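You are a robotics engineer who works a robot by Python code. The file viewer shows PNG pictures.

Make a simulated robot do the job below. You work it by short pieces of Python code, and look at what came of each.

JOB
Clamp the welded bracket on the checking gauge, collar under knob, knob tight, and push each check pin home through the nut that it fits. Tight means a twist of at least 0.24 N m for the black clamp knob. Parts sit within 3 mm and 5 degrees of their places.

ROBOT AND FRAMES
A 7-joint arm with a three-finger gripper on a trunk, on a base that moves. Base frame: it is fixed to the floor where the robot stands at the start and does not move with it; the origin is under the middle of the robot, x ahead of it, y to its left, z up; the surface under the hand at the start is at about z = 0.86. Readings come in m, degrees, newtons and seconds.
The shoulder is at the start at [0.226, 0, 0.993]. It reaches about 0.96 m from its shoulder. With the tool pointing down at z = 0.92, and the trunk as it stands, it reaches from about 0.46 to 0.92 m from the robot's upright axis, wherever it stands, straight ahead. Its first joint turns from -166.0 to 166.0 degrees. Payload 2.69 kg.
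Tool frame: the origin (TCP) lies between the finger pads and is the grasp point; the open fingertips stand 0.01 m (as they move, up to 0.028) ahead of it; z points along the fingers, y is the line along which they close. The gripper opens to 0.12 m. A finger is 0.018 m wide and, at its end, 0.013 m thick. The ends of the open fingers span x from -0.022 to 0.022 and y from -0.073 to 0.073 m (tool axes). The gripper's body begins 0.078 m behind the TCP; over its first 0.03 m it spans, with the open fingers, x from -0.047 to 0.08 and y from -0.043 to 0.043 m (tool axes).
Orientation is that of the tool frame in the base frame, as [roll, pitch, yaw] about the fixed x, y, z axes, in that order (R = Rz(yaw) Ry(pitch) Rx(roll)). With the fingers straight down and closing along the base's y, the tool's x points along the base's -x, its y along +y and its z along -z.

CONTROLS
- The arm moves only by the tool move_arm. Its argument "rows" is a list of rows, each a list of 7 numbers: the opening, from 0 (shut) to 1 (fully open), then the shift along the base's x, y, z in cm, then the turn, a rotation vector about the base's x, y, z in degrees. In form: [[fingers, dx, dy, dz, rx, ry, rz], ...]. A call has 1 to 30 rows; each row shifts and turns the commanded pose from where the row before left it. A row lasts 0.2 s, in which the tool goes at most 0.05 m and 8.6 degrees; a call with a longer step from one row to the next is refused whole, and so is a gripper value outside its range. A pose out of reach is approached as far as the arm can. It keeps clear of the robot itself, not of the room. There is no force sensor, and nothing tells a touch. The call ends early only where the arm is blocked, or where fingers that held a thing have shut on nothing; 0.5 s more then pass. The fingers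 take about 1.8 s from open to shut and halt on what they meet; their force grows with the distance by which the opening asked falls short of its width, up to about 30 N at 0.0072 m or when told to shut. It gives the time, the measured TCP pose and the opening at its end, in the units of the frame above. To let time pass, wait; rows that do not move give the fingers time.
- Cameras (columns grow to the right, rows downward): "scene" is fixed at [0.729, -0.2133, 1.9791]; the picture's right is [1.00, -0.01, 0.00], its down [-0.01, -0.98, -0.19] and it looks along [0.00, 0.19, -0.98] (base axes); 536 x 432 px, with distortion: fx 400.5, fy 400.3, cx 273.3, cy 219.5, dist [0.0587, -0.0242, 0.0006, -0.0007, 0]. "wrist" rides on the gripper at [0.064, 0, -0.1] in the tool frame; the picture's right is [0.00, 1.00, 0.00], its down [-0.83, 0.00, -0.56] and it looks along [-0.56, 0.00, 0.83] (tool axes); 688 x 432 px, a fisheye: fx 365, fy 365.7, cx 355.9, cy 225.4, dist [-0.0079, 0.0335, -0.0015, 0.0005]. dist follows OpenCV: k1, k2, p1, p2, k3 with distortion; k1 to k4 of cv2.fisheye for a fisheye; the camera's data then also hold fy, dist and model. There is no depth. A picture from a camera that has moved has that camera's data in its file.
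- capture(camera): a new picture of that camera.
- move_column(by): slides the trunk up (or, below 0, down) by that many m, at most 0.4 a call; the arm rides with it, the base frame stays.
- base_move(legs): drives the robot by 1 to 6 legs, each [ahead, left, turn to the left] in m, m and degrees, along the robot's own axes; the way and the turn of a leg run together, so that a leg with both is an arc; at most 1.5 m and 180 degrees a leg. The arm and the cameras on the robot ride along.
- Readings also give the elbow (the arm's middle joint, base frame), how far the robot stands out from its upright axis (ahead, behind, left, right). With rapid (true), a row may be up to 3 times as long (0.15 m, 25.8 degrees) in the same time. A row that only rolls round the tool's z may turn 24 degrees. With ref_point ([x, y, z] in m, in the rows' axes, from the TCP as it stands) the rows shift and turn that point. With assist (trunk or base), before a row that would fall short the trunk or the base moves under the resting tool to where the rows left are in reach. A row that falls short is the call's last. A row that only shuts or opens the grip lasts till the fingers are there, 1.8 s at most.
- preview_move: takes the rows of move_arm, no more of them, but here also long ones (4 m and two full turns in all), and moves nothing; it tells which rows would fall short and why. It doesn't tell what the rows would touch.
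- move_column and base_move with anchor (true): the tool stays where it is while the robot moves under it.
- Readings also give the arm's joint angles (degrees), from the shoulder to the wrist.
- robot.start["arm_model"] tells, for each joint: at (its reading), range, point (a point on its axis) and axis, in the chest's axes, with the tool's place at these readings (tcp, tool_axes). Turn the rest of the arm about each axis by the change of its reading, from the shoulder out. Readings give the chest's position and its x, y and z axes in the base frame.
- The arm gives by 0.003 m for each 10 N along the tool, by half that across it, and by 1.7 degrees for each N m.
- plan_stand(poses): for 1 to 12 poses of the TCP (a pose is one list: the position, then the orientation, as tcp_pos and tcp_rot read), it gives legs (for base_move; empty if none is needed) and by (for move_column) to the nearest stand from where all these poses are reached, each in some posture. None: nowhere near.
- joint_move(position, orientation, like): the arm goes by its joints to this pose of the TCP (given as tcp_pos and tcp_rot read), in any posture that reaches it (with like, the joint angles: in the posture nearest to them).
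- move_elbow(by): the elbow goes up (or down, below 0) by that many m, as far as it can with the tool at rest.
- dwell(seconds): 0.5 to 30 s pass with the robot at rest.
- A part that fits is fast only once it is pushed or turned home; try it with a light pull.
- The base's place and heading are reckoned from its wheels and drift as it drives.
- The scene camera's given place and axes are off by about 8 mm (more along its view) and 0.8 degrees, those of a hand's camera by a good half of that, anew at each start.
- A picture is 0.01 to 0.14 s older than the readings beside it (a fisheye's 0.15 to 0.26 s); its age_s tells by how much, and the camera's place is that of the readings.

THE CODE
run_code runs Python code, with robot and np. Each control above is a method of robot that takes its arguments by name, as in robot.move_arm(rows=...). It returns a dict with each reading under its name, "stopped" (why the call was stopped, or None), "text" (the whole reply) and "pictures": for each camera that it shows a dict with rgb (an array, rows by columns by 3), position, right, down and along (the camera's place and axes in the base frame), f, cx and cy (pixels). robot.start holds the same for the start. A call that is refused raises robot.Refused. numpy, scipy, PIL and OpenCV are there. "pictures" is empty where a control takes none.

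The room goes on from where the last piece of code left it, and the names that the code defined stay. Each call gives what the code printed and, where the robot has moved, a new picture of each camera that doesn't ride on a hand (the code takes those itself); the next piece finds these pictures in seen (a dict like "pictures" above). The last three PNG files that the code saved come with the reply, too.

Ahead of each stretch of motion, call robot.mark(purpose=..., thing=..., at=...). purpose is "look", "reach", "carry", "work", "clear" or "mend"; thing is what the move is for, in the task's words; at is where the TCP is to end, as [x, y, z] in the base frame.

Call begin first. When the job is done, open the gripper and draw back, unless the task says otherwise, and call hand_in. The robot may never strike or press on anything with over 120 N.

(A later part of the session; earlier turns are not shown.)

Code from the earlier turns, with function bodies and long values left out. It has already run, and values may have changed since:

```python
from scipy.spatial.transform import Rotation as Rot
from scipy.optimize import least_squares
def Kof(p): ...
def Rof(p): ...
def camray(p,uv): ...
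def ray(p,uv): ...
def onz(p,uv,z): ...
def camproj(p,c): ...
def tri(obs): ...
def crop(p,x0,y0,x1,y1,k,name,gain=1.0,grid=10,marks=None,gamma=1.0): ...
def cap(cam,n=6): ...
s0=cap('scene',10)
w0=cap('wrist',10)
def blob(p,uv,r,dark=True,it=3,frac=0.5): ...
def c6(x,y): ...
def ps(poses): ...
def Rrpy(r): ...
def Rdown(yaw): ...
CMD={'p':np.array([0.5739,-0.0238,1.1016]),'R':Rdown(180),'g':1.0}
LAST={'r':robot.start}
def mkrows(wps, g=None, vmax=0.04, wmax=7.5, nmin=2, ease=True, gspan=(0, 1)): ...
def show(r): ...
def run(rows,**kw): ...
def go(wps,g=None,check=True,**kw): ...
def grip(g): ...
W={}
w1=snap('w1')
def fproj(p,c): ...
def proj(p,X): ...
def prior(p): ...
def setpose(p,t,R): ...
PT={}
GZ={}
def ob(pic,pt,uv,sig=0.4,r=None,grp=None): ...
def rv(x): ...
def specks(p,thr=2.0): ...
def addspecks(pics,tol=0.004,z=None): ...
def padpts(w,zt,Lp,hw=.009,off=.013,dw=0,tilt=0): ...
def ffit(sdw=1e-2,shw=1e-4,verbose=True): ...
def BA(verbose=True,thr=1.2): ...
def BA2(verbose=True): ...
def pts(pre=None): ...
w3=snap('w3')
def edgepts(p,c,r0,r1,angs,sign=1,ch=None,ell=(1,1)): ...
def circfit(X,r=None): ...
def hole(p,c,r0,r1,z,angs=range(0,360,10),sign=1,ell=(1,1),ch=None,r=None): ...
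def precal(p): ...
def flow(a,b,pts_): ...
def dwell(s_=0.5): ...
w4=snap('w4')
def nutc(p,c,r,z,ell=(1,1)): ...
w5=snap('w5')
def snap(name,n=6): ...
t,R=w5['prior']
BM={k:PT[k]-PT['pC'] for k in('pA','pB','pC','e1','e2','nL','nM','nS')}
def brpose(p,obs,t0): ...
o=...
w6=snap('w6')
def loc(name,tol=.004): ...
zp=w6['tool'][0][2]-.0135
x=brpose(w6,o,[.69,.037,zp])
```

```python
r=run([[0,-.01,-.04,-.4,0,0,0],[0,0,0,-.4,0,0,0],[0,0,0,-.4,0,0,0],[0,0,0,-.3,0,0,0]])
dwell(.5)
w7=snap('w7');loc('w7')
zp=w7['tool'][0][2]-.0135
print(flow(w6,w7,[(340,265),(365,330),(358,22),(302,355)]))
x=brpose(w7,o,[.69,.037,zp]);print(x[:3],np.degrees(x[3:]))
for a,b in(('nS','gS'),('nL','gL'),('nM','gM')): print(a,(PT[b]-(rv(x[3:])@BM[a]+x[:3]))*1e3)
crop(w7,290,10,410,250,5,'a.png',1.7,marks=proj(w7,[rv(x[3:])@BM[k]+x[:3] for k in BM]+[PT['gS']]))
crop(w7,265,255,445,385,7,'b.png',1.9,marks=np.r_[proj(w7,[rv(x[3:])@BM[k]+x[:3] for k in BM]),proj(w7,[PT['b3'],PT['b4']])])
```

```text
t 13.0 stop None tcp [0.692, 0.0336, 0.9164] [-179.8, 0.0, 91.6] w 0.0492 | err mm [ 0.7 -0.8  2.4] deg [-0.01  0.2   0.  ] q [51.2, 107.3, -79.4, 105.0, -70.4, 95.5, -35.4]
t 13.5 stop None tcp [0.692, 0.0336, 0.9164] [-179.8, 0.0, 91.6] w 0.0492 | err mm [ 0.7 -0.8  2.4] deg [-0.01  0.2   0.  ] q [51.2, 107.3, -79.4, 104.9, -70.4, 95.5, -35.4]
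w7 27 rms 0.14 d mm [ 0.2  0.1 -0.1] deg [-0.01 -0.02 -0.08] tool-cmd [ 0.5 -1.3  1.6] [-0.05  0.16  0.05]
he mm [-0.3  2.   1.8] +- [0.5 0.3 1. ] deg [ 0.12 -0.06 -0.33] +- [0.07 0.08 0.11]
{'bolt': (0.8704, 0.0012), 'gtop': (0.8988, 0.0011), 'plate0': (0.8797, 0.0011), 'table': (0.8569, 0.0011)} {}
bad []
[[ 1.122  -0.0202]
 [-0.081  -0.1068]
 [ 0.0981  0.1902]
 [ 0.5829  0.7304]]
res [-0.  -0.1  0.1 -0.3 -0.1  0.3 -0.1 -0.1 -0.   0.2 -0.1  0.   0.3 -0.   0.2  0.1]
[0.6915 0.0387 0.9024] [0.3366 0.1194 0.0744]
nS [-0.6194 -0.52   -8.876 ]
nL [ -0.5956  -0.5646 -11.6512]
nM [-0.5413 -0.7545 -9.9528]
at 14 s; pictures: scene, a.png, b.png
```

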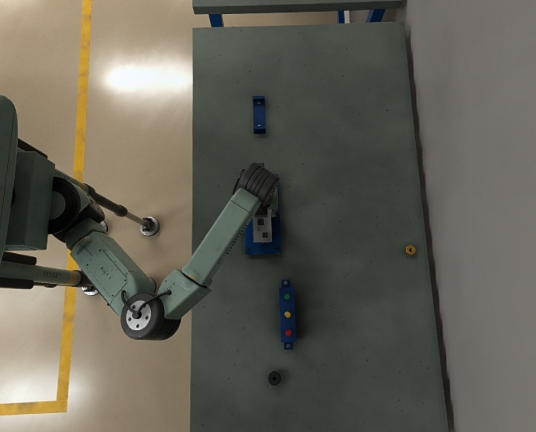

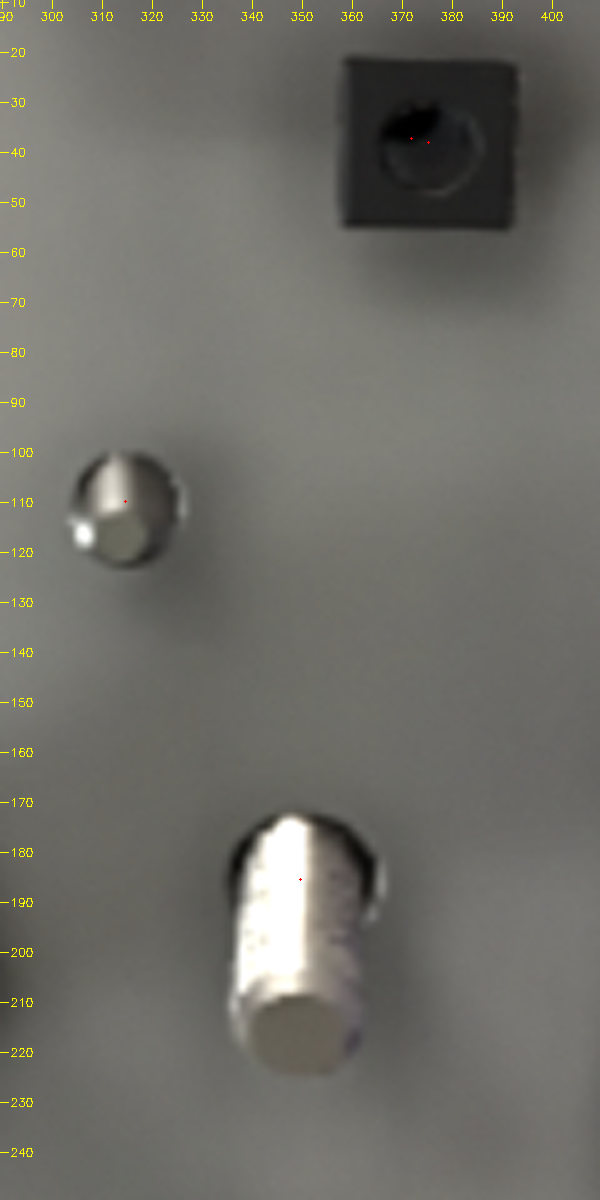

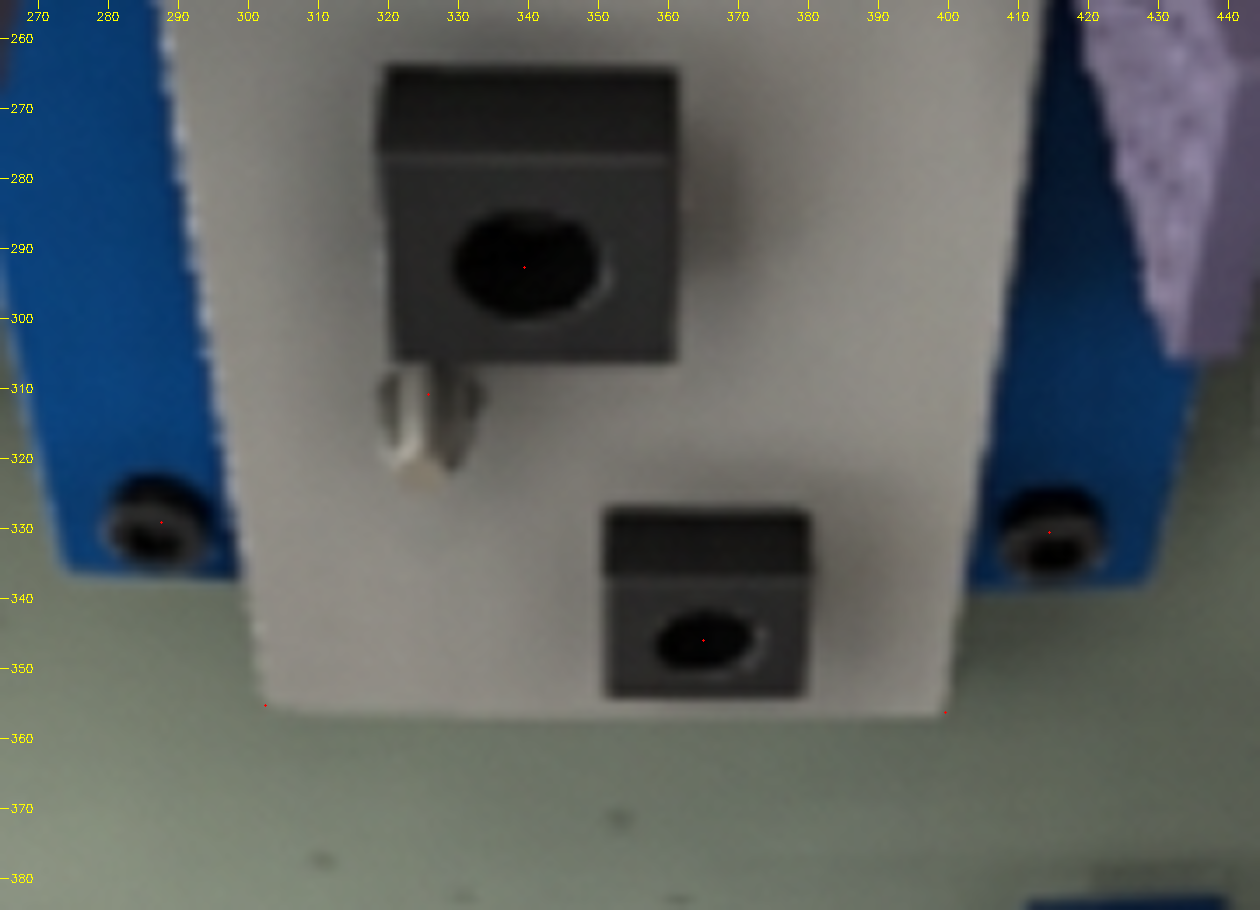

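```python
zt=GZ['table']
print('table back edge',onz(s0,[(403,25),(424,230),(426,250),(428,272),(447,425)],zt))
print('table front edge',onz(s0,[(192.5,30),(191.3,250),(190.5,425)],zt))
print('skirting floor',onz(s0,[(343.3,12),(343.8,22)],0.0),onz(s0,[(348.8,12),(349.3,22)],0.1))
print('back edge w0',onz(w0,[(300,403.3),(322,404),(344,404.4),(200,396),(500,394)],zt))
print('collar',PT['collar'])
uv,X,rr,er,e=hole(s0,(409.9,249.5),3.5,8,PT['collar'][2],sign=-1,ch=(1,0,-1));print(X,rr*2e3)
print('feet',onz(s0,[(149,227),(146,287),(92,287)],0))
crop(s0,380,0,536,432,3,'a.png',1.5,grid=20)
crop(s0,325,0,415,40,14,'b.png',1.5,grid=10)
# stud top from two close views
for p,c in((w6,(350.6,195.3)),(w7,(349.4,216.3))):
    print(onz(p,c,.921),onz(p,c,.922))
print(tri([(w6,(350.8,195.4)),(w7,(349.4,216.5)),(w1,(316.3,246.7)),(w0,(420,220.8))]))
```

```text
table back edge [[ 1.1339  0.6256  0.8569]
 [ 1.151  -0.023   0.8569]
 [ 1.1518 -0.0798  0.8569]
 [ 1.152  -0.1409  0.8569]
 [ 1.164  -0.5271  0.8569]]
table front edge [[ 0.4788  0.6122  0.8569]
 [ 0.4945 -0.0757  0.8569]
 [ 0.5098 -0.5236  0.8569]]
skirting floor [[1.1275 1.3506 0.    ]
 [1.1281 1.2893 0.    ]] [[1.1357 1.2713 0.1   ]
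 [1.1361 1.213  0.1   ]]
back edge w0 [[ 1.1552 -0.1265  0.8569]
 [ 1.1542 -0.0836  0.8569]
 [ 1.1538 -0.0411  0.8569]
 [ 1.164  -0.3386  0.8569]
 [ 1.1431  0.2696  0.8569]]
collar [ 1.1037 -0.0794  0.8673]
[ 1.1037 -0.0797  0.8673] 26.589294791949722
feet [[ 0.111   0.1466 -0.    ]
 [ 0.1132 -0.1479  0.    ]
 [-0.1426 -0.1443  0.    ]]
[0.6917 0.0378 0.921 ] [0.6917 0.0384 0.922 ]
[0.6918 0.038  0.921 ] [0.6918 0.0386 0.922 ]
(array([0.6915, 0.0377, 0.921 ]), [array([-0.8,  0.3]), array([-1.1,  0.6]), array([ 0.9, -0.5]), array([-0.5,  0.4])])
at 14 s; pictures: a.png, b.png
```

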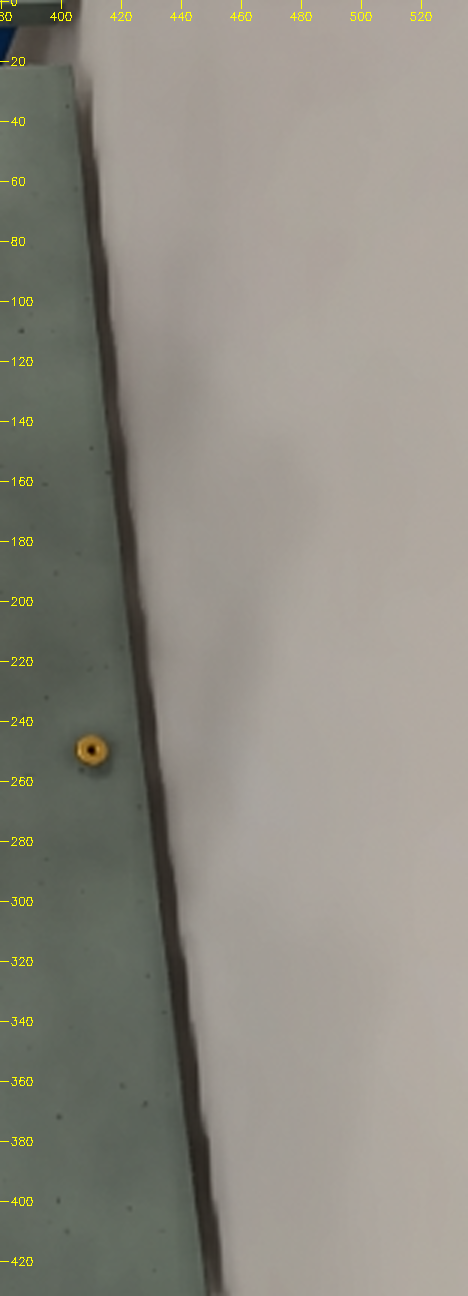

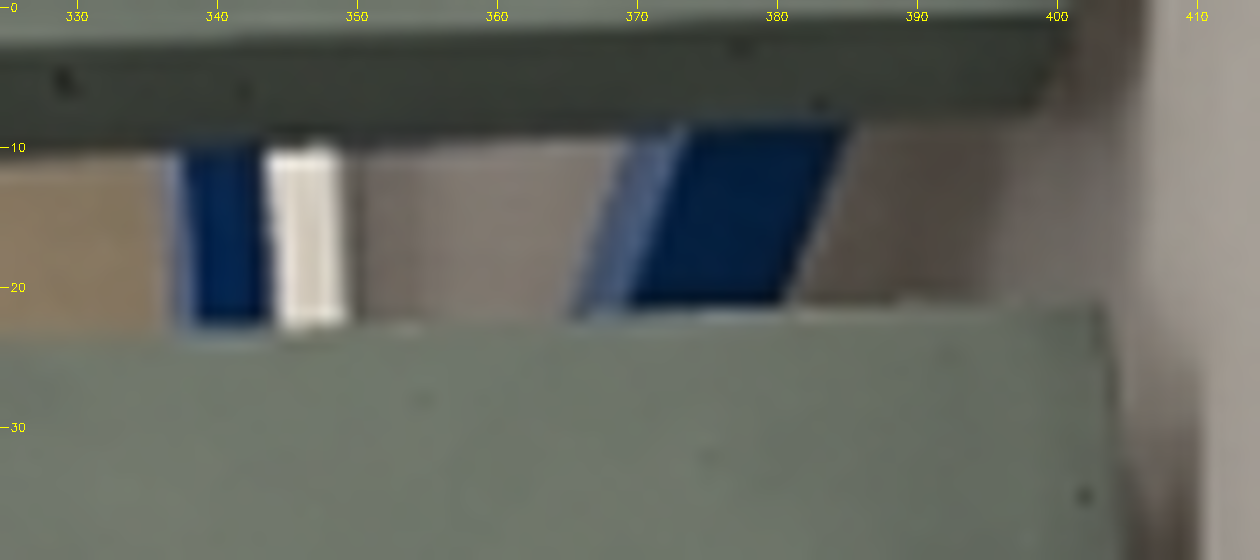

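```python
robot.mark(purpose='clear',thing='welded bracket',at=[0.692,0.034,0.96])
r=grip(.53)
w8=snap('w8')
r=go([([0.692,0.034,0.945],None),([0.705,0.028,0.975],Rdown(102)),([0.83,-0.06,1.0],Rot.from_rotvec([0,-4,0],degrees=True)*Rdown(178))],g=.45,gspan=(.4,1))
robot.mark(purpose='reach',thing='collar',at=[1.101,-0.08,0.889])
if r is not None:
    r=robot.base_move(legs=[[0.18,0,0]]);print(r['text']);LAST['r']=r
crop(w8,200,0,520,400,3,'a.png',1.5,grid=20)
```

```text
t 14.5 stop None tcp [0.6914, 0.0345, 0.9152] [-179.8, 0.0, 91.6] w 0.0639 | err mm [0.1 0.1 1.2] deg [-0.01  0.2   0.  ] q [51.1, 107.2, -79.6, 105.3, -70.4, 95.2, -35.1]
t 17.8 stop None tcp [0.8297, -0.0595, 0.9995] [179.8, 4.1, 178.3] w 0.0551 | err mm [-0.3  0.5 -0.5] deg [ 0.06 -0.1   0.31] q [41.2, 106.4, -74.2, 67.5, -82.2, 106.7, -148.5]
time: 19.5
tcp_pos: [1.0134, -0.0601, 0.9995]
tcp_rot: [179.9, 4.2, 178.1]
grip_width: 0.0551
joint angles: [41.0, 106.4, -74.3, 67.4, -82.2, 106.8, -148.4]
elbow: [0.6919, -0.1992, 1.1055]
trunk travel left (down, up): [-0.57, 0.043]
robot x, y, heading: [0.1824, -0.0001, 0.1]
stands out: [0.872, 0.306, 0.306, 0.306]
chest position: [0.3113, -0.0002, 0.9925]
chest axes: [[1.0, -0.001, -0.0003], [0.001, 1.0, 0.0], [0.0003, 0.0, 1.0]]
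at 20 s; pictures: scene, a.png
```

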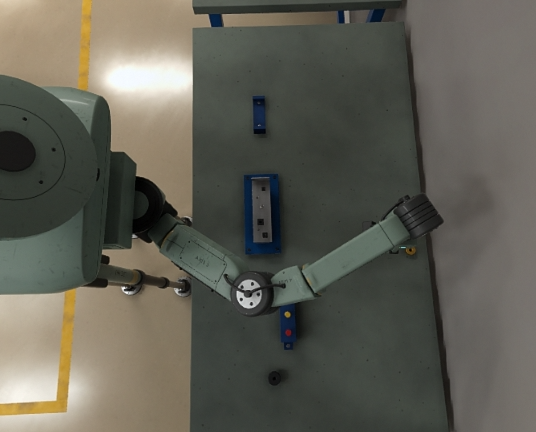

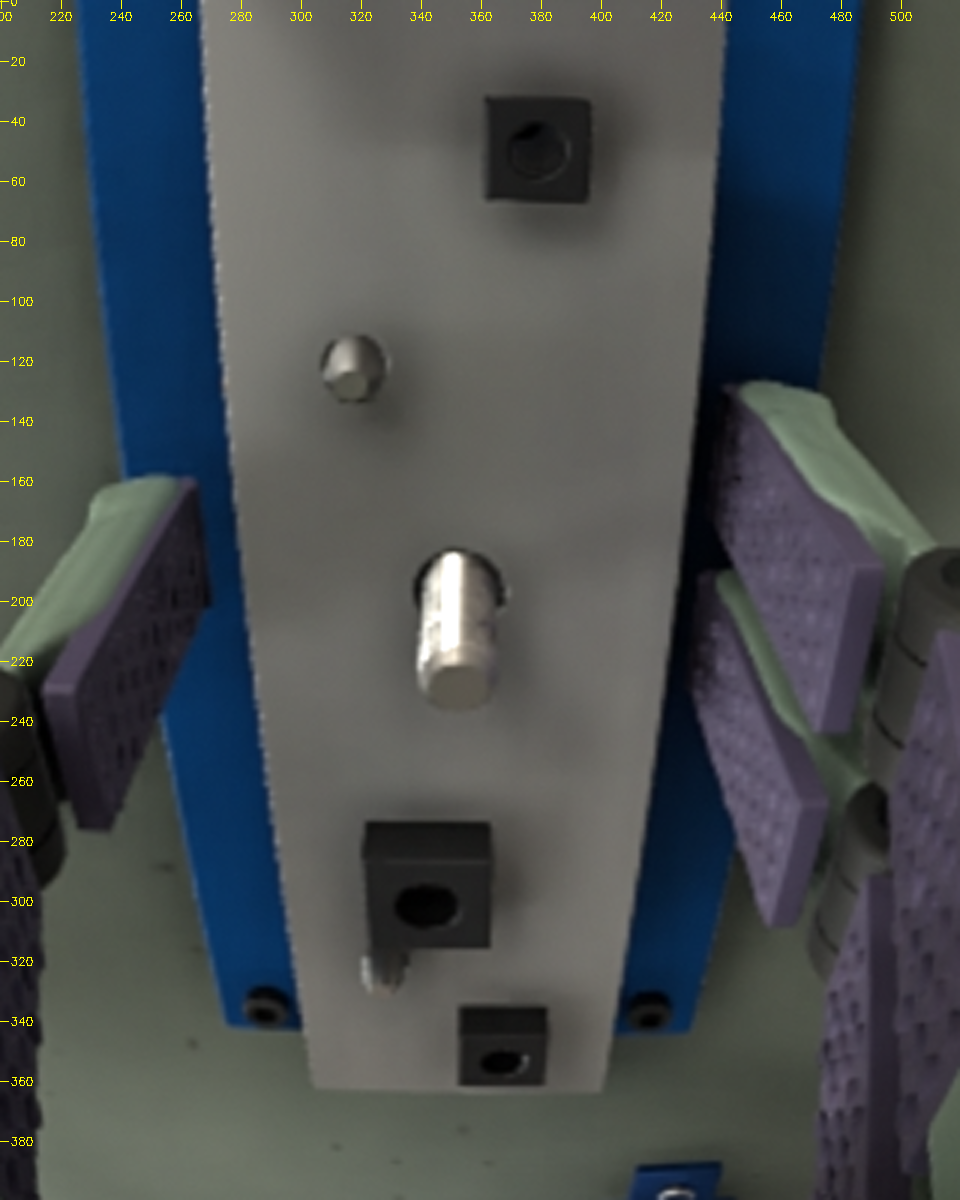

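```python
CMD['p']=CMD['p']+np.array([.184,-.0005,0]);CMD['stand']=1
dwell(.5)
loc('w8')
w9=snap('w9');crop(w9,0,0,688,432,2,'a.png',1.5,grid=20,marks=proj(w9,[PT['collar']]+[PT[b] for b in PT if b.startswith('sp')]))
```

```text
t 20.1 stop None tcp [1.0138, -0.0601, 0.9997] [179.9, 4.2, 178.1] w 0.0551 | err mm [-0.2  0.4 -0.3] deg [-0.05 -0.2   0.1 ] q [41.0, 106.4, -74.3, 67.4, -82.2, 106.8, -148.4]
w8 28 rms 0.15 d mm [-0.2  1.1 -0.9] deg [ 0.03 -0.01 -0.12] tool-cmd [-0.6  1.5 -0.4] [-0.    0.2   0.14]
he mm [-0.2  2.   1.8] +- [0.5 0.3 1. ] deg [ 0.12 -0.06 -0.33] +- [0.07 0.08 0.11]
{'bolt': (0.8705, 0.0011), 'gtop': (0.8988, 0.0011), 'plate0': (0.8798, 0.0011), 'table': (0.857, 0.0011)} {}
bad []
at 20 s; pictures: scene, a.png
```

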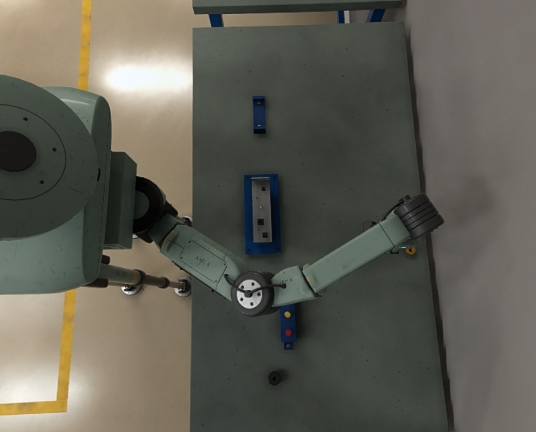

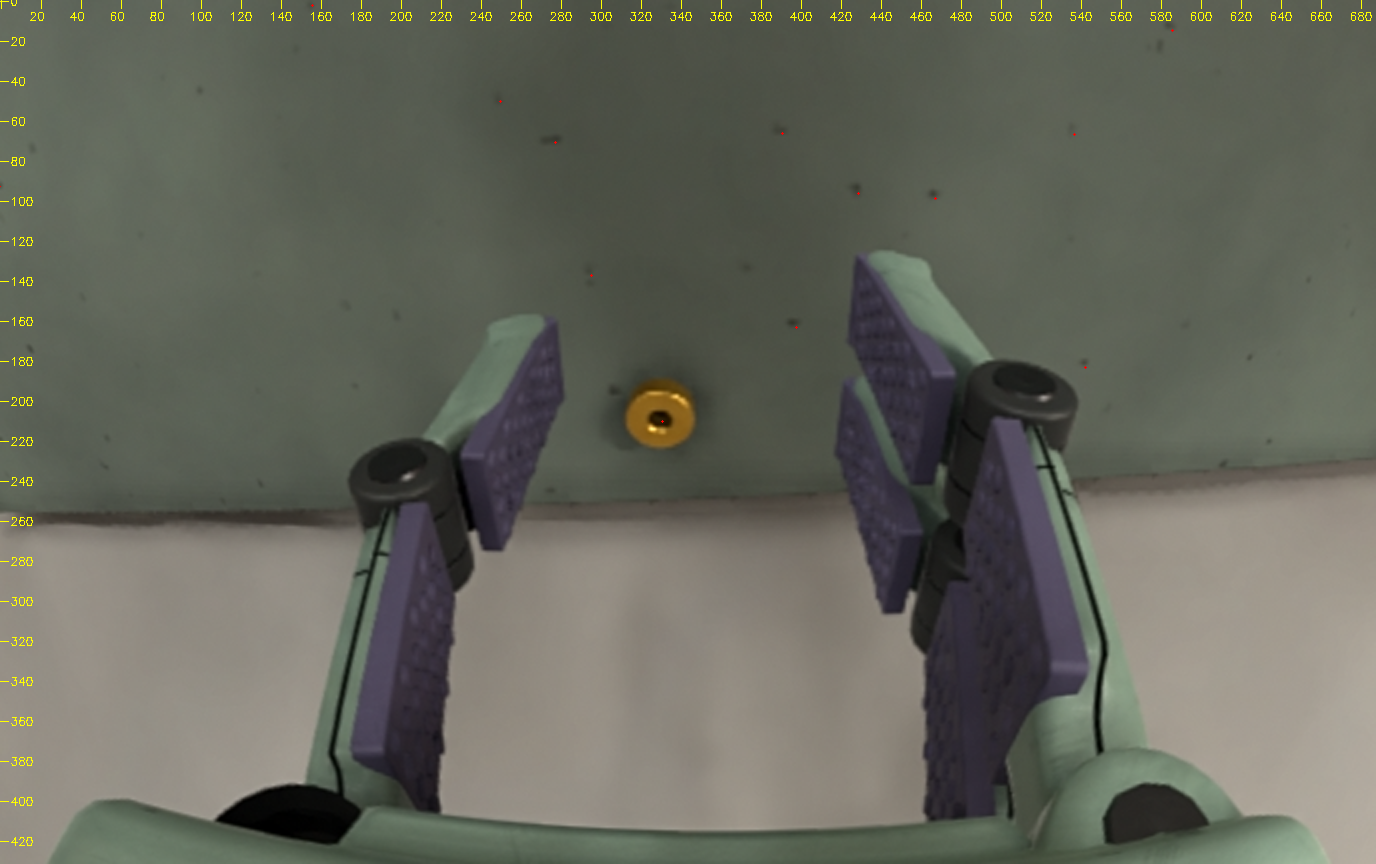

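```python
uv,X,rr,er,e=hole(w9,(329.5,209),13,21,PT['collar'][2],angs=range(0,181,10),sign=-1,ch=(1,0,-1),ell=(1,.87));print(uv,X,rr*2e3)
ob('w9','collar',uv,.4);loc('w9');pts('collar')
print('wall',tri([(w9,(335,257)),(s0,(431.5,250))]))
for z in(PT['collar'][2],):
    uv,X,rr,er,e=hole(w9,(329.5,209),13,21,z,angs=range(0,181,10),sign=-1,ch=(1,0,-1),ell=(1,.87));print(uv,X,rr*2e3)
uv,X2,rr2,er,e2=hole(w9,(329.5,203),12,20,GZ['table'],angs=range(190,351,10),sign=-1,ch=(1,0,-1),ell=(1,.87));print(uv,X2,rr2*2e3)
crop(w9,300,178,360,234,16,'a.png',1.5,marks=np.r_[e,e2])
RC=Rot.from_rotvec([0,-6,0],degrees=True)*Rdown(180)
print(robot.preview_move(rows=mkrows([([1.098,-.0795,.915],RC),([1.101,-.0795,.888],None)]))['text'])
```

```text
[329.3964 209.5735] [ 1.1031 -0.0806  0.8674] 25.739068247980015
w9 20 rms 0.21 d mm [0.  0.  0.4] deg [ 0.06  0.03 -0.08] tool-cmd [ 1.   0.8 -0.2] [ 0.08 -0.14  0.08]
he mm [-0.3  2.   1.8] +- [0.5 0.3 1. ] deg [ 0.12 -0.05 -0.33] +- [0.07 0.07 0.11]
{'bolt': (0.8704, 0.0011), 'gtop': (0.8988, 0.0011), 'plate0': (0.8797, 0.0011), 'table': (0.8569, 0.0011)} {1: array([ 0.001 ,  0.0008,  0.0003,  0.    , -0.0003, -0.0005])}
bad []
collar [ 1.1043 -0.08    0.8677]
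wall (array([ 1.1692, -0.08  ,  0.8511]), [array([0.7, 0.3]), array([-0.1,  0.2])])
[329.4013 209.5709] [ 1.1044 -0.0801  0.8677] 25.788497635492533
[329.8222 200.7654] [ 1.1036 -0.0803  0.8569] 22.049641970171916
every row is in reach
at 20 s; pictures: scene, a.png
```

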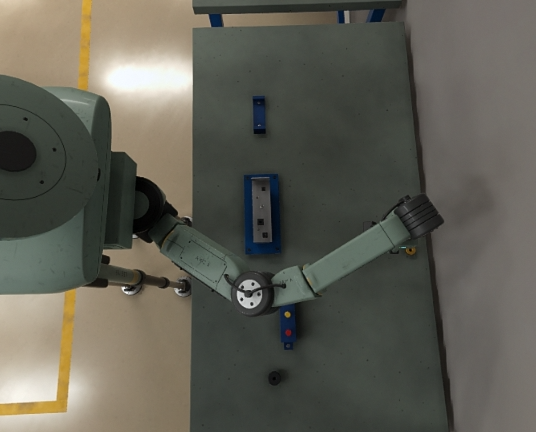

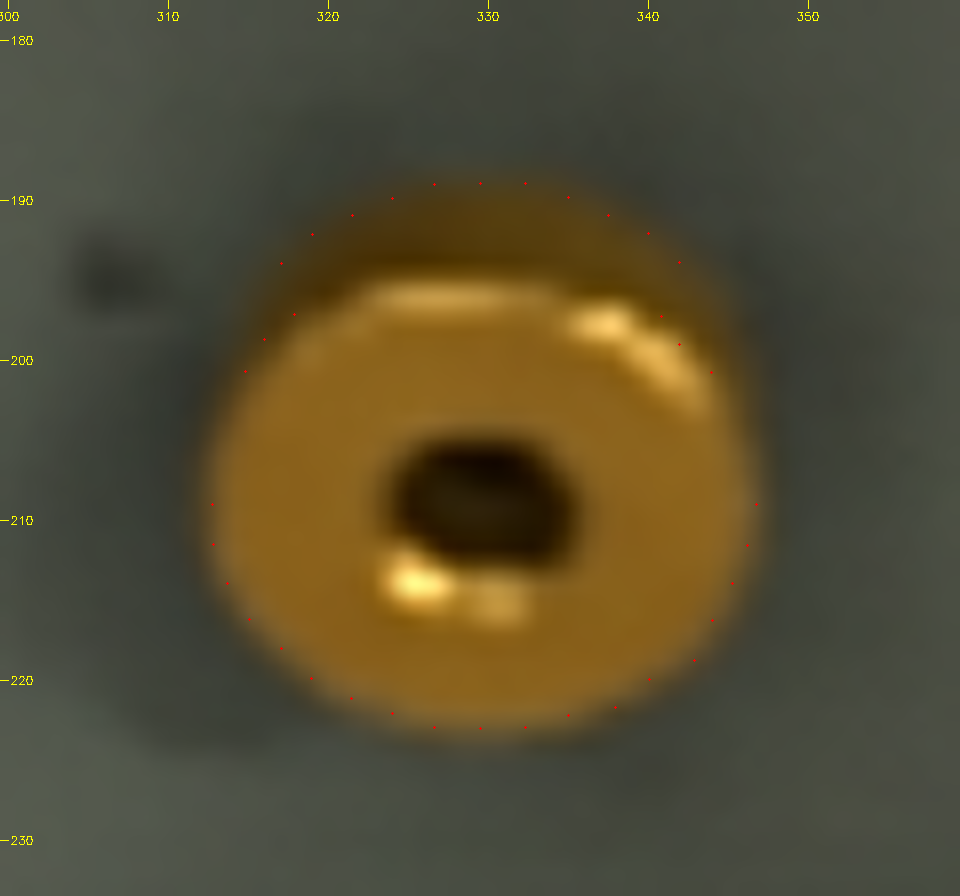

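```python
RC=Rot.from_rotvec([0,-5,0],degrees=True)*Rdown(180)
r=go([([1.09,-.079,.925],RC),([1.1011,-.0808,.900],None)],g=.35,vmax=.03)
dwell(.5)
w10=snap('w10');loc('w10')
c=proj(w10,PT['collar'])[0]
uv,X,rr,er,e=hole(w10,c,26,40,PT['collar'][2],angs=range(0,181,10),sign=-1,ch=(1,0,-1),ell=(1,.87));print(uv,X,rr*2e3)
t,R=w10['tool'];print('tool',t,'tip',t+R@[0,0,.028])
crop(w10,0,0,688,432,2,'a.png',1.5,grid=20,marks=e)
```

```text
t 21.8 stop None tcp [1.1029, -0.0813, 0.8993] [179.7, 5.3, -180.0] w 0.042 | err mm [ 1.8 -0.5 -0.7] deg [ 0.3  -0.3   0.03] q [30.5, 99.4, -82.0, 47.0, -89.9, 97.2, -163.1]
t 22.3 stop None tcp [1.1028, -0.0813, 0.8996] [179.7, 5.3, -180.0] w 0.042 | err mm [ 1.7 -0.5 -0.4] deg [ 0.3  -0.3   0.03] q [30.5, 99.4, -82.0, 47.0, -89.9, 97.1, -163.1]
w10 9 rms 0.16 d mm [-0.5  0.4  0.1] deg [-0.02  0.06 -0.4 ] tool-cmd [ 0.9  2.1 -0.6] [ 0.18 -0.27  0.06]
he mm [-0.3  2.   1.8] +- [0.5 0.3 1. ] deg [ 0.12 -0.05 -0.32] +- [0.06 0.07 0.11]
{'bolt': (0.8704, 0.0011), 'gtop': (0.8987, 0.0011), 'plate0': (0.8796, 0.0011), 'table': (0.8568, 0.0011)} {1: array([ 0.0003, -0.0003,  0.0003,  0.    , -0.0002,  0.0045])}
bad []
[346.7077 175.8732] [ 1.1048 -0.0802  0.8675] 25.838528528022422
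tool [ 1.102  -0.0787  0.8994] tip [ 1.1046 -0.0786  0.8715]
at 22 s; pictures: scene, a.png
```

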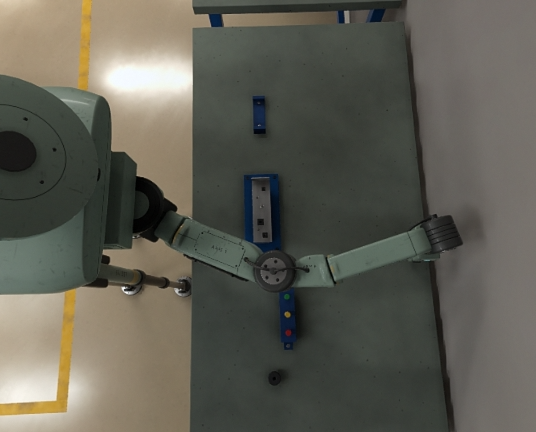

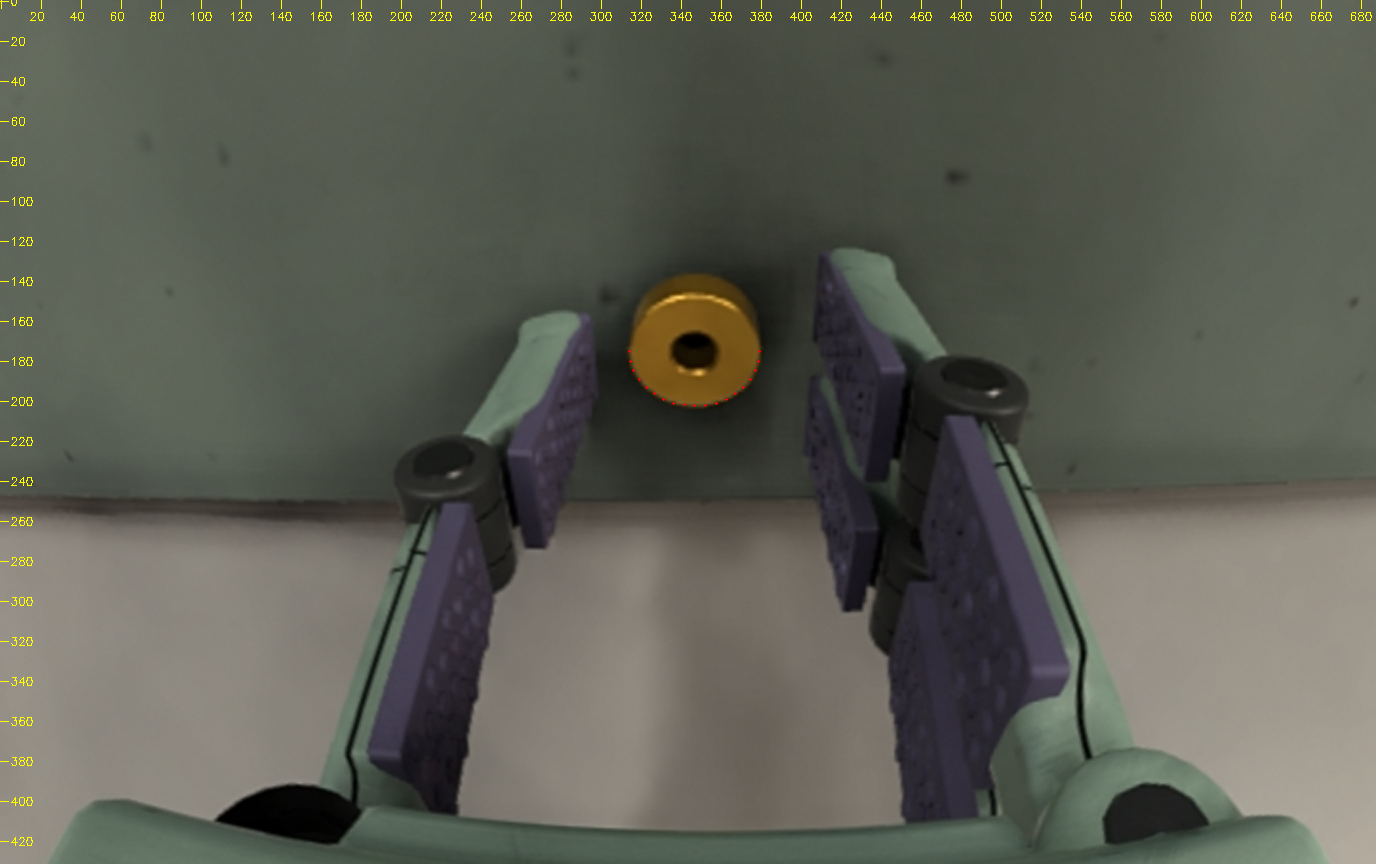

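```python
ob('w10','collar',uv,.4)
r=run([[.32,.03,-.15,-.6,0,0,0],[.29,0,0,-.5,0,0,0],[.26,0,0,0,0,0,0],[0,0,0,0,0,0,0]])
w11=snap('w11');loc('w11')
t,R=w11['tool'];print('tool',t,'tip',t+R@[0,0,.028])
crop(w11,250,100,450,320,5,'a.png',1.6,grid=10)
# can the gauge be worked from this stand?
print(robot.preview_move(rows=[[0,-1,0,6,0,0,0],[0,-40,12,2,0,0,0],[0,0,0,0,0,5,0],[0,0,0,0,0,0,-80],[0,0,0,-3.5,0,0,0],[0,0,0,5,0,0,0],[0,3,-45,0,0,0,0],[0,0,0,-9,0,0,0]])['text'])
```

```text
t 24.0 stop None tcp [1.1021, -0.0819, 0.8903] [179.6, 5.2, 179.9] w 0.0249 | err mm [0.7 0.4 1.3] deg [ 0.4  -0.2  -0.06] q [30.8, 98.6, -82.3, 47.1, -90.0, 96.5, -163.2]
w11 14 rms 0.19 d mm [-0.   0.1 -0.4] deg [-0.04  0.04 -0.27] tool-cmd [1.1 1.8 0.5] [ 0.34 -0.18  0.11]
he mm [-0.3  2.   1.8] +- [0.5 0.3 1. ] deg [ 0.13 -0.05 -0.32] +- [0.06 0.07 0.11]
{'bolt': (0.8704, 0.0011), 'gtop': (0.8988, 0.0011), 'plate0': (0.8797, 0.0011), 'table': (0.8569, 0.0011)} {1: array([ 0.0002, -0.0001,  0.0002,  0.    , -0.0001,  0.0044])}
bad []
tool [ 1.1025 -0.0805  0.8895] tip [ 1.105  -0.0804  0.8616]
every row is in reach
at 24 s; pictures: scene, a.png
```

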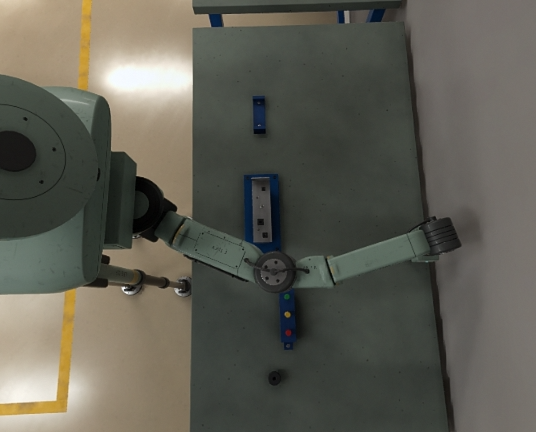

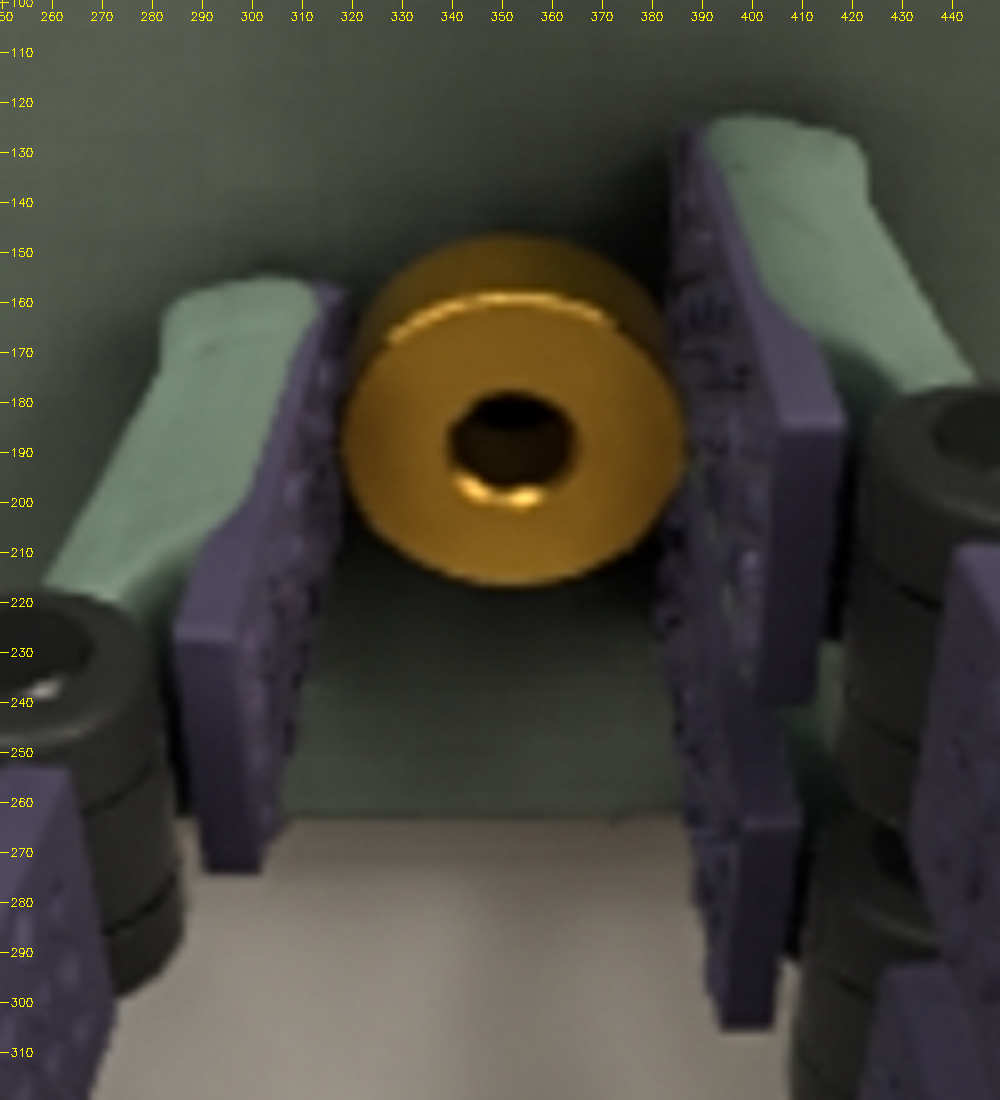

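```python
robot.mark(purpose='carry',thing='collar',at=[0.691,0.040,0.935])
def Rz(a): return Rot.from_rotvec([0,0,a],degrees=True)
r=go([([1.098,-.082,.905],None),([1.06,-.072,.94],None),([0.74,.028,.972],Rz(-76)*RC),([0.6907,.0395,.962],Rz(-82)*RC)],vmax=.04)
dwell(.5)
w12=snap('w12')
crop(w12,0,0,688,432,2,'a.png',1.5,grid=20,marks=proj(w12,[PT[b] for b in PT]))
crop(w12,290,100,420,250,7,'b.png',1.6,grid=10)
```

```text
t 27.9 stop None tcp [0.691, 0.0375, 0.9628] [180.0, 5.2, 98.2] w 0.0249 | err mm [ 0.3 -2.   0.8] deg [-0.2  -0.03  0.2 ] q [64.4, 112.6, -59.5, 133.5, -54.8, 99.1, -21.6]
t 28.4 stop None tcp [0.6911, 0.0376, 0.9628] [180.0, 5.2, 98.2] w 0.0249 | err mm [ 0.4 -1.9  0.8] deg [-0.2  -0.03  0.2 ] q [64.4, 112.6, -59.5, 133.5, -54.8, 99.1, -21.6]
at 28 s; pictures: scene, a.png, b.png
```

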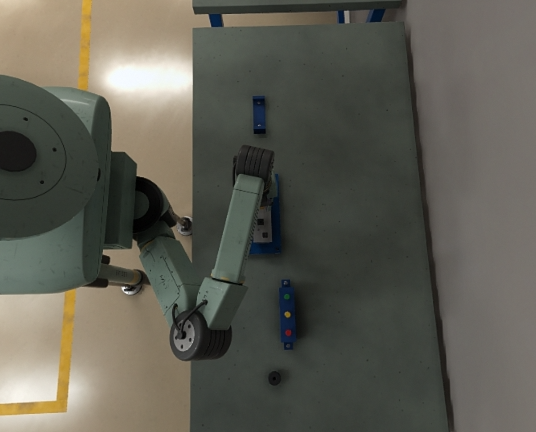

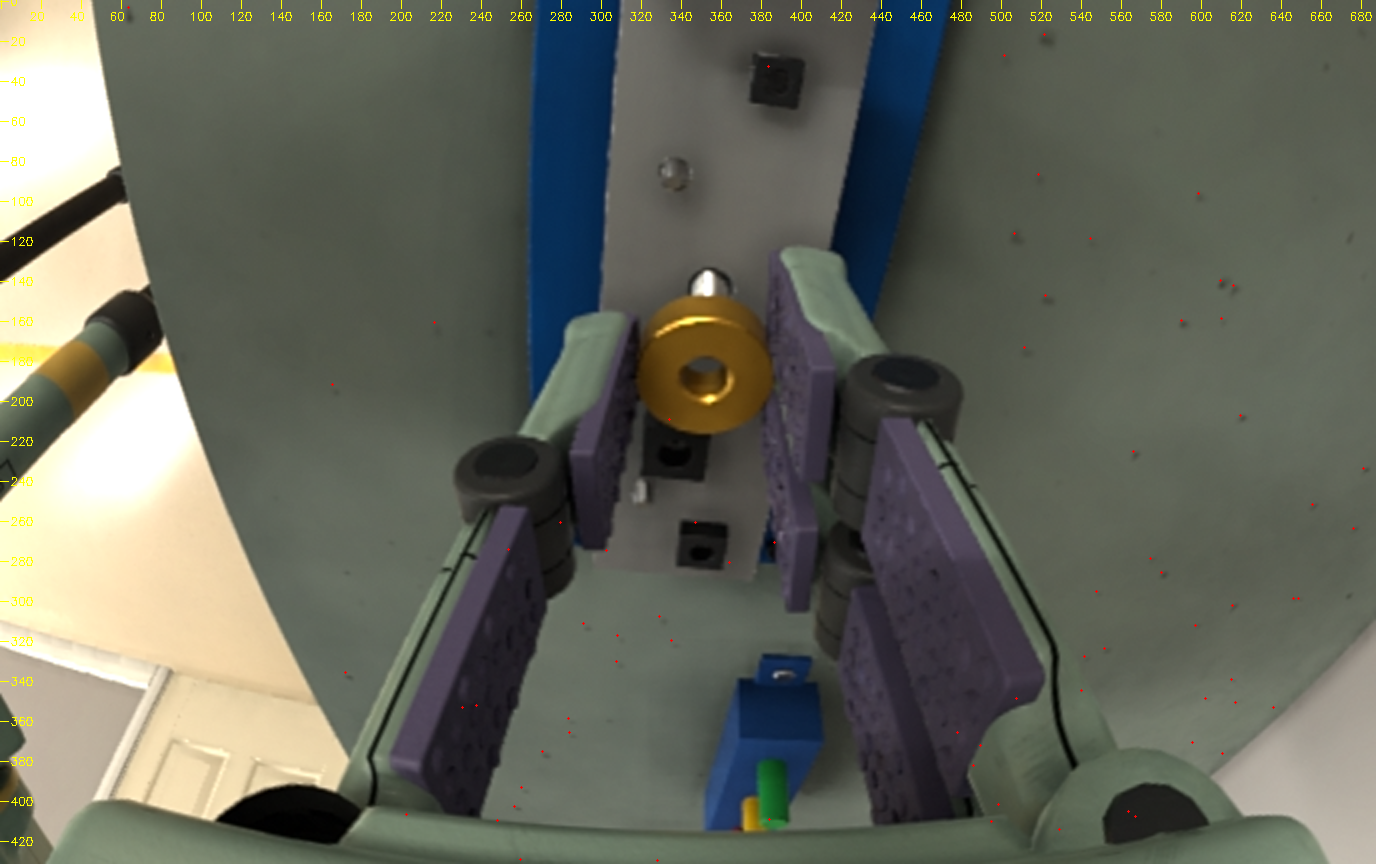

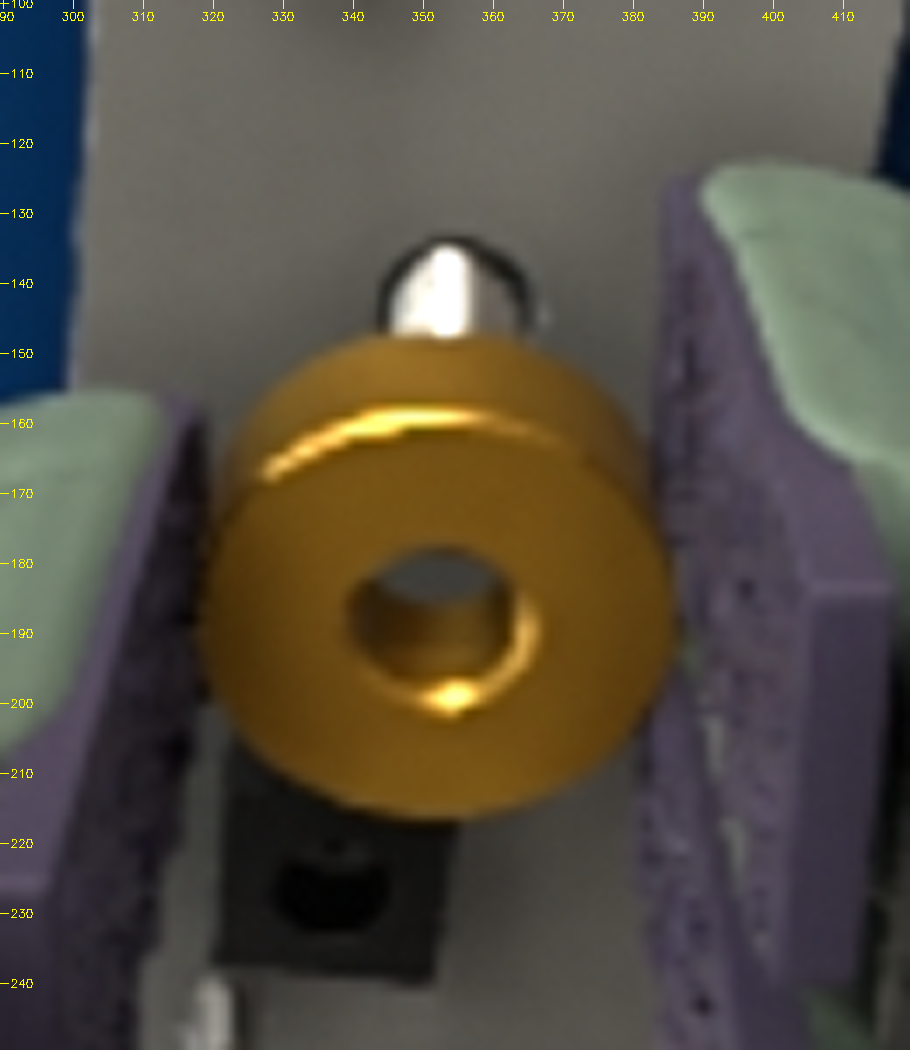

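```python
loc('w12')
zP=GZ['gtop']+.003
M8=[];M12=[]
for nm,p,c,M in(('w8',w8,(353,227.3),M8),('w7',w7,(349.4,216.4),[]),('w6',w6,(350.8,195.4),[])):
    uv,X,rr,er,e=hole(p,c,7,11.5,.921,angs=list(range(190,351,10)),sign=1,ell=(1,.85),r=.0031);print('stud',uv,X,er);M+=list(e)+[uv];ob(nm,'stud',uv,.4)
for nm,p,c,r_,M in(('w8',w8,(352.5,196),15,M8),('w12',w12,(354.5,143.8),11,M12)):
    uv,X,rr,er,e=hole(p,c,r_-1,r_+3,zP,angs=range(175,366,10),sign=1,ell=(1,.9));print('C',uv,X,rr*2e3,er);M+=list(e)+[uv];ob(nm,'C',uv,.4)
ob('w8','NL',nutc(w8,(342,301),10.5,zP+.008,(1,.72)));ob('w12','NL',nutc(w12,(337,226.7),8.2,zP+.008,(1,.8)))
ob('w8','NM',nutc(w8,(367.3,353.3),7,zP+.0065,(1,.6)));ob('w12','NM',nutc(w12,(350.3,275.5),5.7,zP+.0065,(1,.7)))
ob('w8','NS',(379,49.8),.5);ob('w12','NS',(388,39.8),.6)
BA2(['w8','w12']);pts('N');pts('stud');pts('C')
# collar in the camera frame, from the picture at the grasp
uv,X,rr,er,e=hole(w11,(352.3,187.5),29,39,PT['collar'][2],angs=range(20,161,10),sign=-1,ch=(1,0,-1),ell=(1,.85),r=.0129);print(X,uv)
cc=Rof(w11).T@(X-w11['position']);ca=Rof(w11).T@np.array([0,0,1.])
top=w12['position']+Rof(w12)@cc;ax=Rof(w12)@ca;print('collar top',top,'axis',ax,'bottom',top-ax*.0105,'to stud',(PT['stud']-(top-ax*.0105))*1e3)
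crop(w8,320,170,390,245,10,'a.png',1.5,marks=M8)
crop(w12,320,10,420,160,7,'b.png',2.2,marks=np.r_[M12,proj(w12,[PT['NS']])])
```

```text
w12 25 rms 0.13 d mm [-0.4  0.2 -0.6] deg [ 0.03  0.02 -0.11] tool-cmd [-0.9  0.8 -0.7] [-0.17 -0.07  0.27]
he mm [-0.5  1.8  1.8] +- [0.4 0.3 1. ] deg [ 0.14 -0.05 -0.31] +- [0.06 0.07 0.11]
{'bolt': (0.8707, 0.0011), 'gtop': (0.899, 0.0011), 'plate0': (0.8799, 0.0011), 'table': (0.8572, 0.0011)} {1: array([-0.0006,  0.0017,  0.    ,  0.    , -0.0004,  0.001 ])}
bad []
stud [352.1525 229.4977] [0.6916 0.0372 0.921 ] 4.943769243485191e-05
stud [349.0433 217.0338] [0.6916 0.0374 0.921 ] 4.9772821931561885e-05
stud [350.7857 195.6587] [0.6916 0.0374 0.921 ] 6.088556413669276e-05
C [352.3349 195.6686] [0.6913 0.0383 0.902 ] 10.272437267188268 7.787416859332281e-05
C [354.4204 143.5411] [0.6912 0.0383 0.902 ] 10.264882635932363 0.00011028225215356817
[341.492  301.7673] [ 0.6885 -0.0053  0.91  ] 8.39 0.11
[336.7596 227.1297] [ 0.6887 -0.0054  0.91  ] 8.04 0.27
[366.612  353.8059] [ 0.7006 -0.042   0.9085] 6.3 0.16
[349.9339 276.2642] [ 0.7005 -0.042   0.9085] 6.26 0.15
w12 29 rms 0.13 d mm [-0.4  0.2 -0.6] deg [ 0.04  0.01 -0.1 ] tool-cmd [-1.   0.7 -0.7] [-0.17 -0.07  0.27]
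w8 33 rms 0.18 d mm [-0.2  1.2 -0.9] deg [ 0.01 -0.   -0.07] tool-cmd [-0.5  1.6 -0.4] [-0.02  0.2   0.19]
he mm [-0.5  1.8  1.8] +- [0.4 0.3 1. ] deg [ 0.14 -0.05 -0.31] +- [0.06 0.07 0.11]
{'bolt': (0.8707, 0.0011), 'gtop': (0.899, 0.0011), 'plate0': (0.8799, 0.0011), 'table': (0.8572, 0.0011)} {1: array([-0.0006,  0.0017,  0.    ,  0.    , -0.0004,  0.0011])}
bad []
NL [ 0.6886 -0.0057  0.9097]
NM [ 0.7006 -0.0422  0.9083]
NS [0.6975 0.0877 0.9016]
stud [0.6916 0.0379 0.9219]
C [0.6913 0.0375 0.9005]
[ 1.1045 -0.0795  0.8673] [351.9668 189.0912]
collar top [0.6906 0.0374 0.939 ] axis [0.0053 0.0003 1.    ] bottom [0.6905 0.0374 0.9285] to stud [ 1.0409  0.5653 -6.5354]
at 28 s; pictures: a.png, b.png
```

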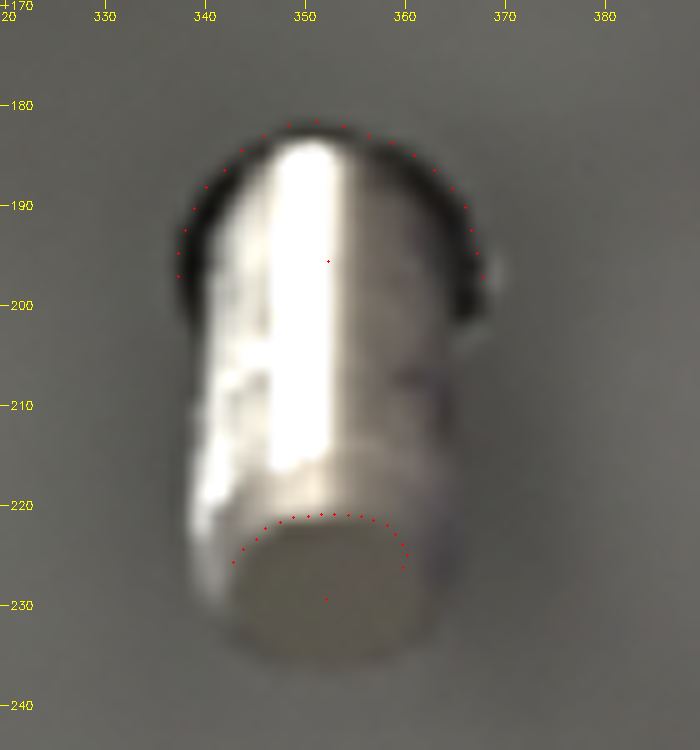

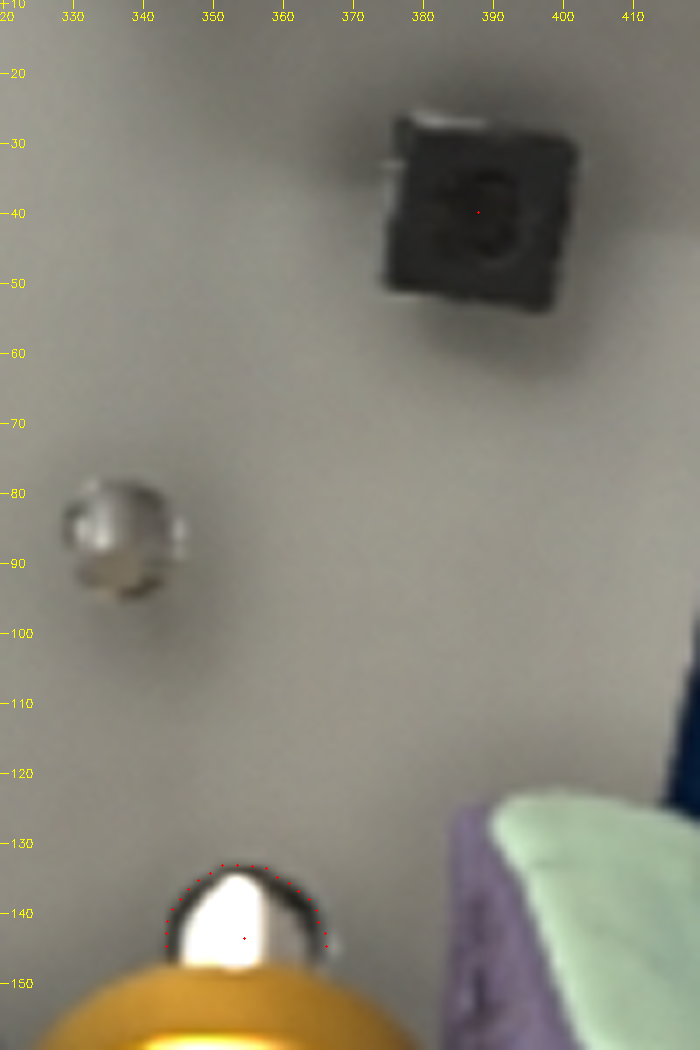

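```python
r=run([[0,.1,.03,-.3,0,0,0],[0,0,0,-.4,0,0,0],[0,0,0,-.35,0,0,0]])
w13=snap('w13');loc('w13')
top=w13['position']+Rof(w13)@cc;ax=Rof(w13)@ca;print('collar top',top,'axis',ax,'bottom',top-ax*.0105,'to stud',(PT['stud']-(top-ax*.0105))*1e3)
crop(w13,290,100,420,250,7,'b.png',1.6,grid=10)
```

```text
t 29.3 stop None tcp [0.6924, 0.0389, 0.9526] [180.0, 5.2, 98.2] w 0.0249 | err mm [ 0.7 -0.9  1.1] deg [-0.2  -0.03  0.2 ] q [64.2, 112.2, -60.7, 134.5, -55.9, 98.2, -21.2]
w13 30 rms 0.15 d mm [-0.6  0.4  1.9] deg [-0.02 -0.07 -0.06] tool-cmd [-2.   1.4  2.5] [-0.23 -0.09  0.29]
he mm [-0.6  1.8  1.8] +- [0.4 0.3 1. ] deg [ 0.14 -0.06 -0.31] +- [0.06 0.07 0.11]
{'bolt': (0.8708, 0.0011), 'gtop': (0.8991, 0.0011), 'plate0': (0.88, 0.0011), 'table': (0.8573, 0.0011)} {1: array([-0.0011,  0.002 ,  0.0003,  0.0002, -0.0001,  0.0005])}
bad []
collar top [0.6906 0.0382 0.9316] axis [0.0049 0.0015 1.    ] bottom [0.6905 0.0381 0.9211] to stud [ 1.0417 -0.3037  0.7859]
at 29 s; pictures: scene, b.png
```

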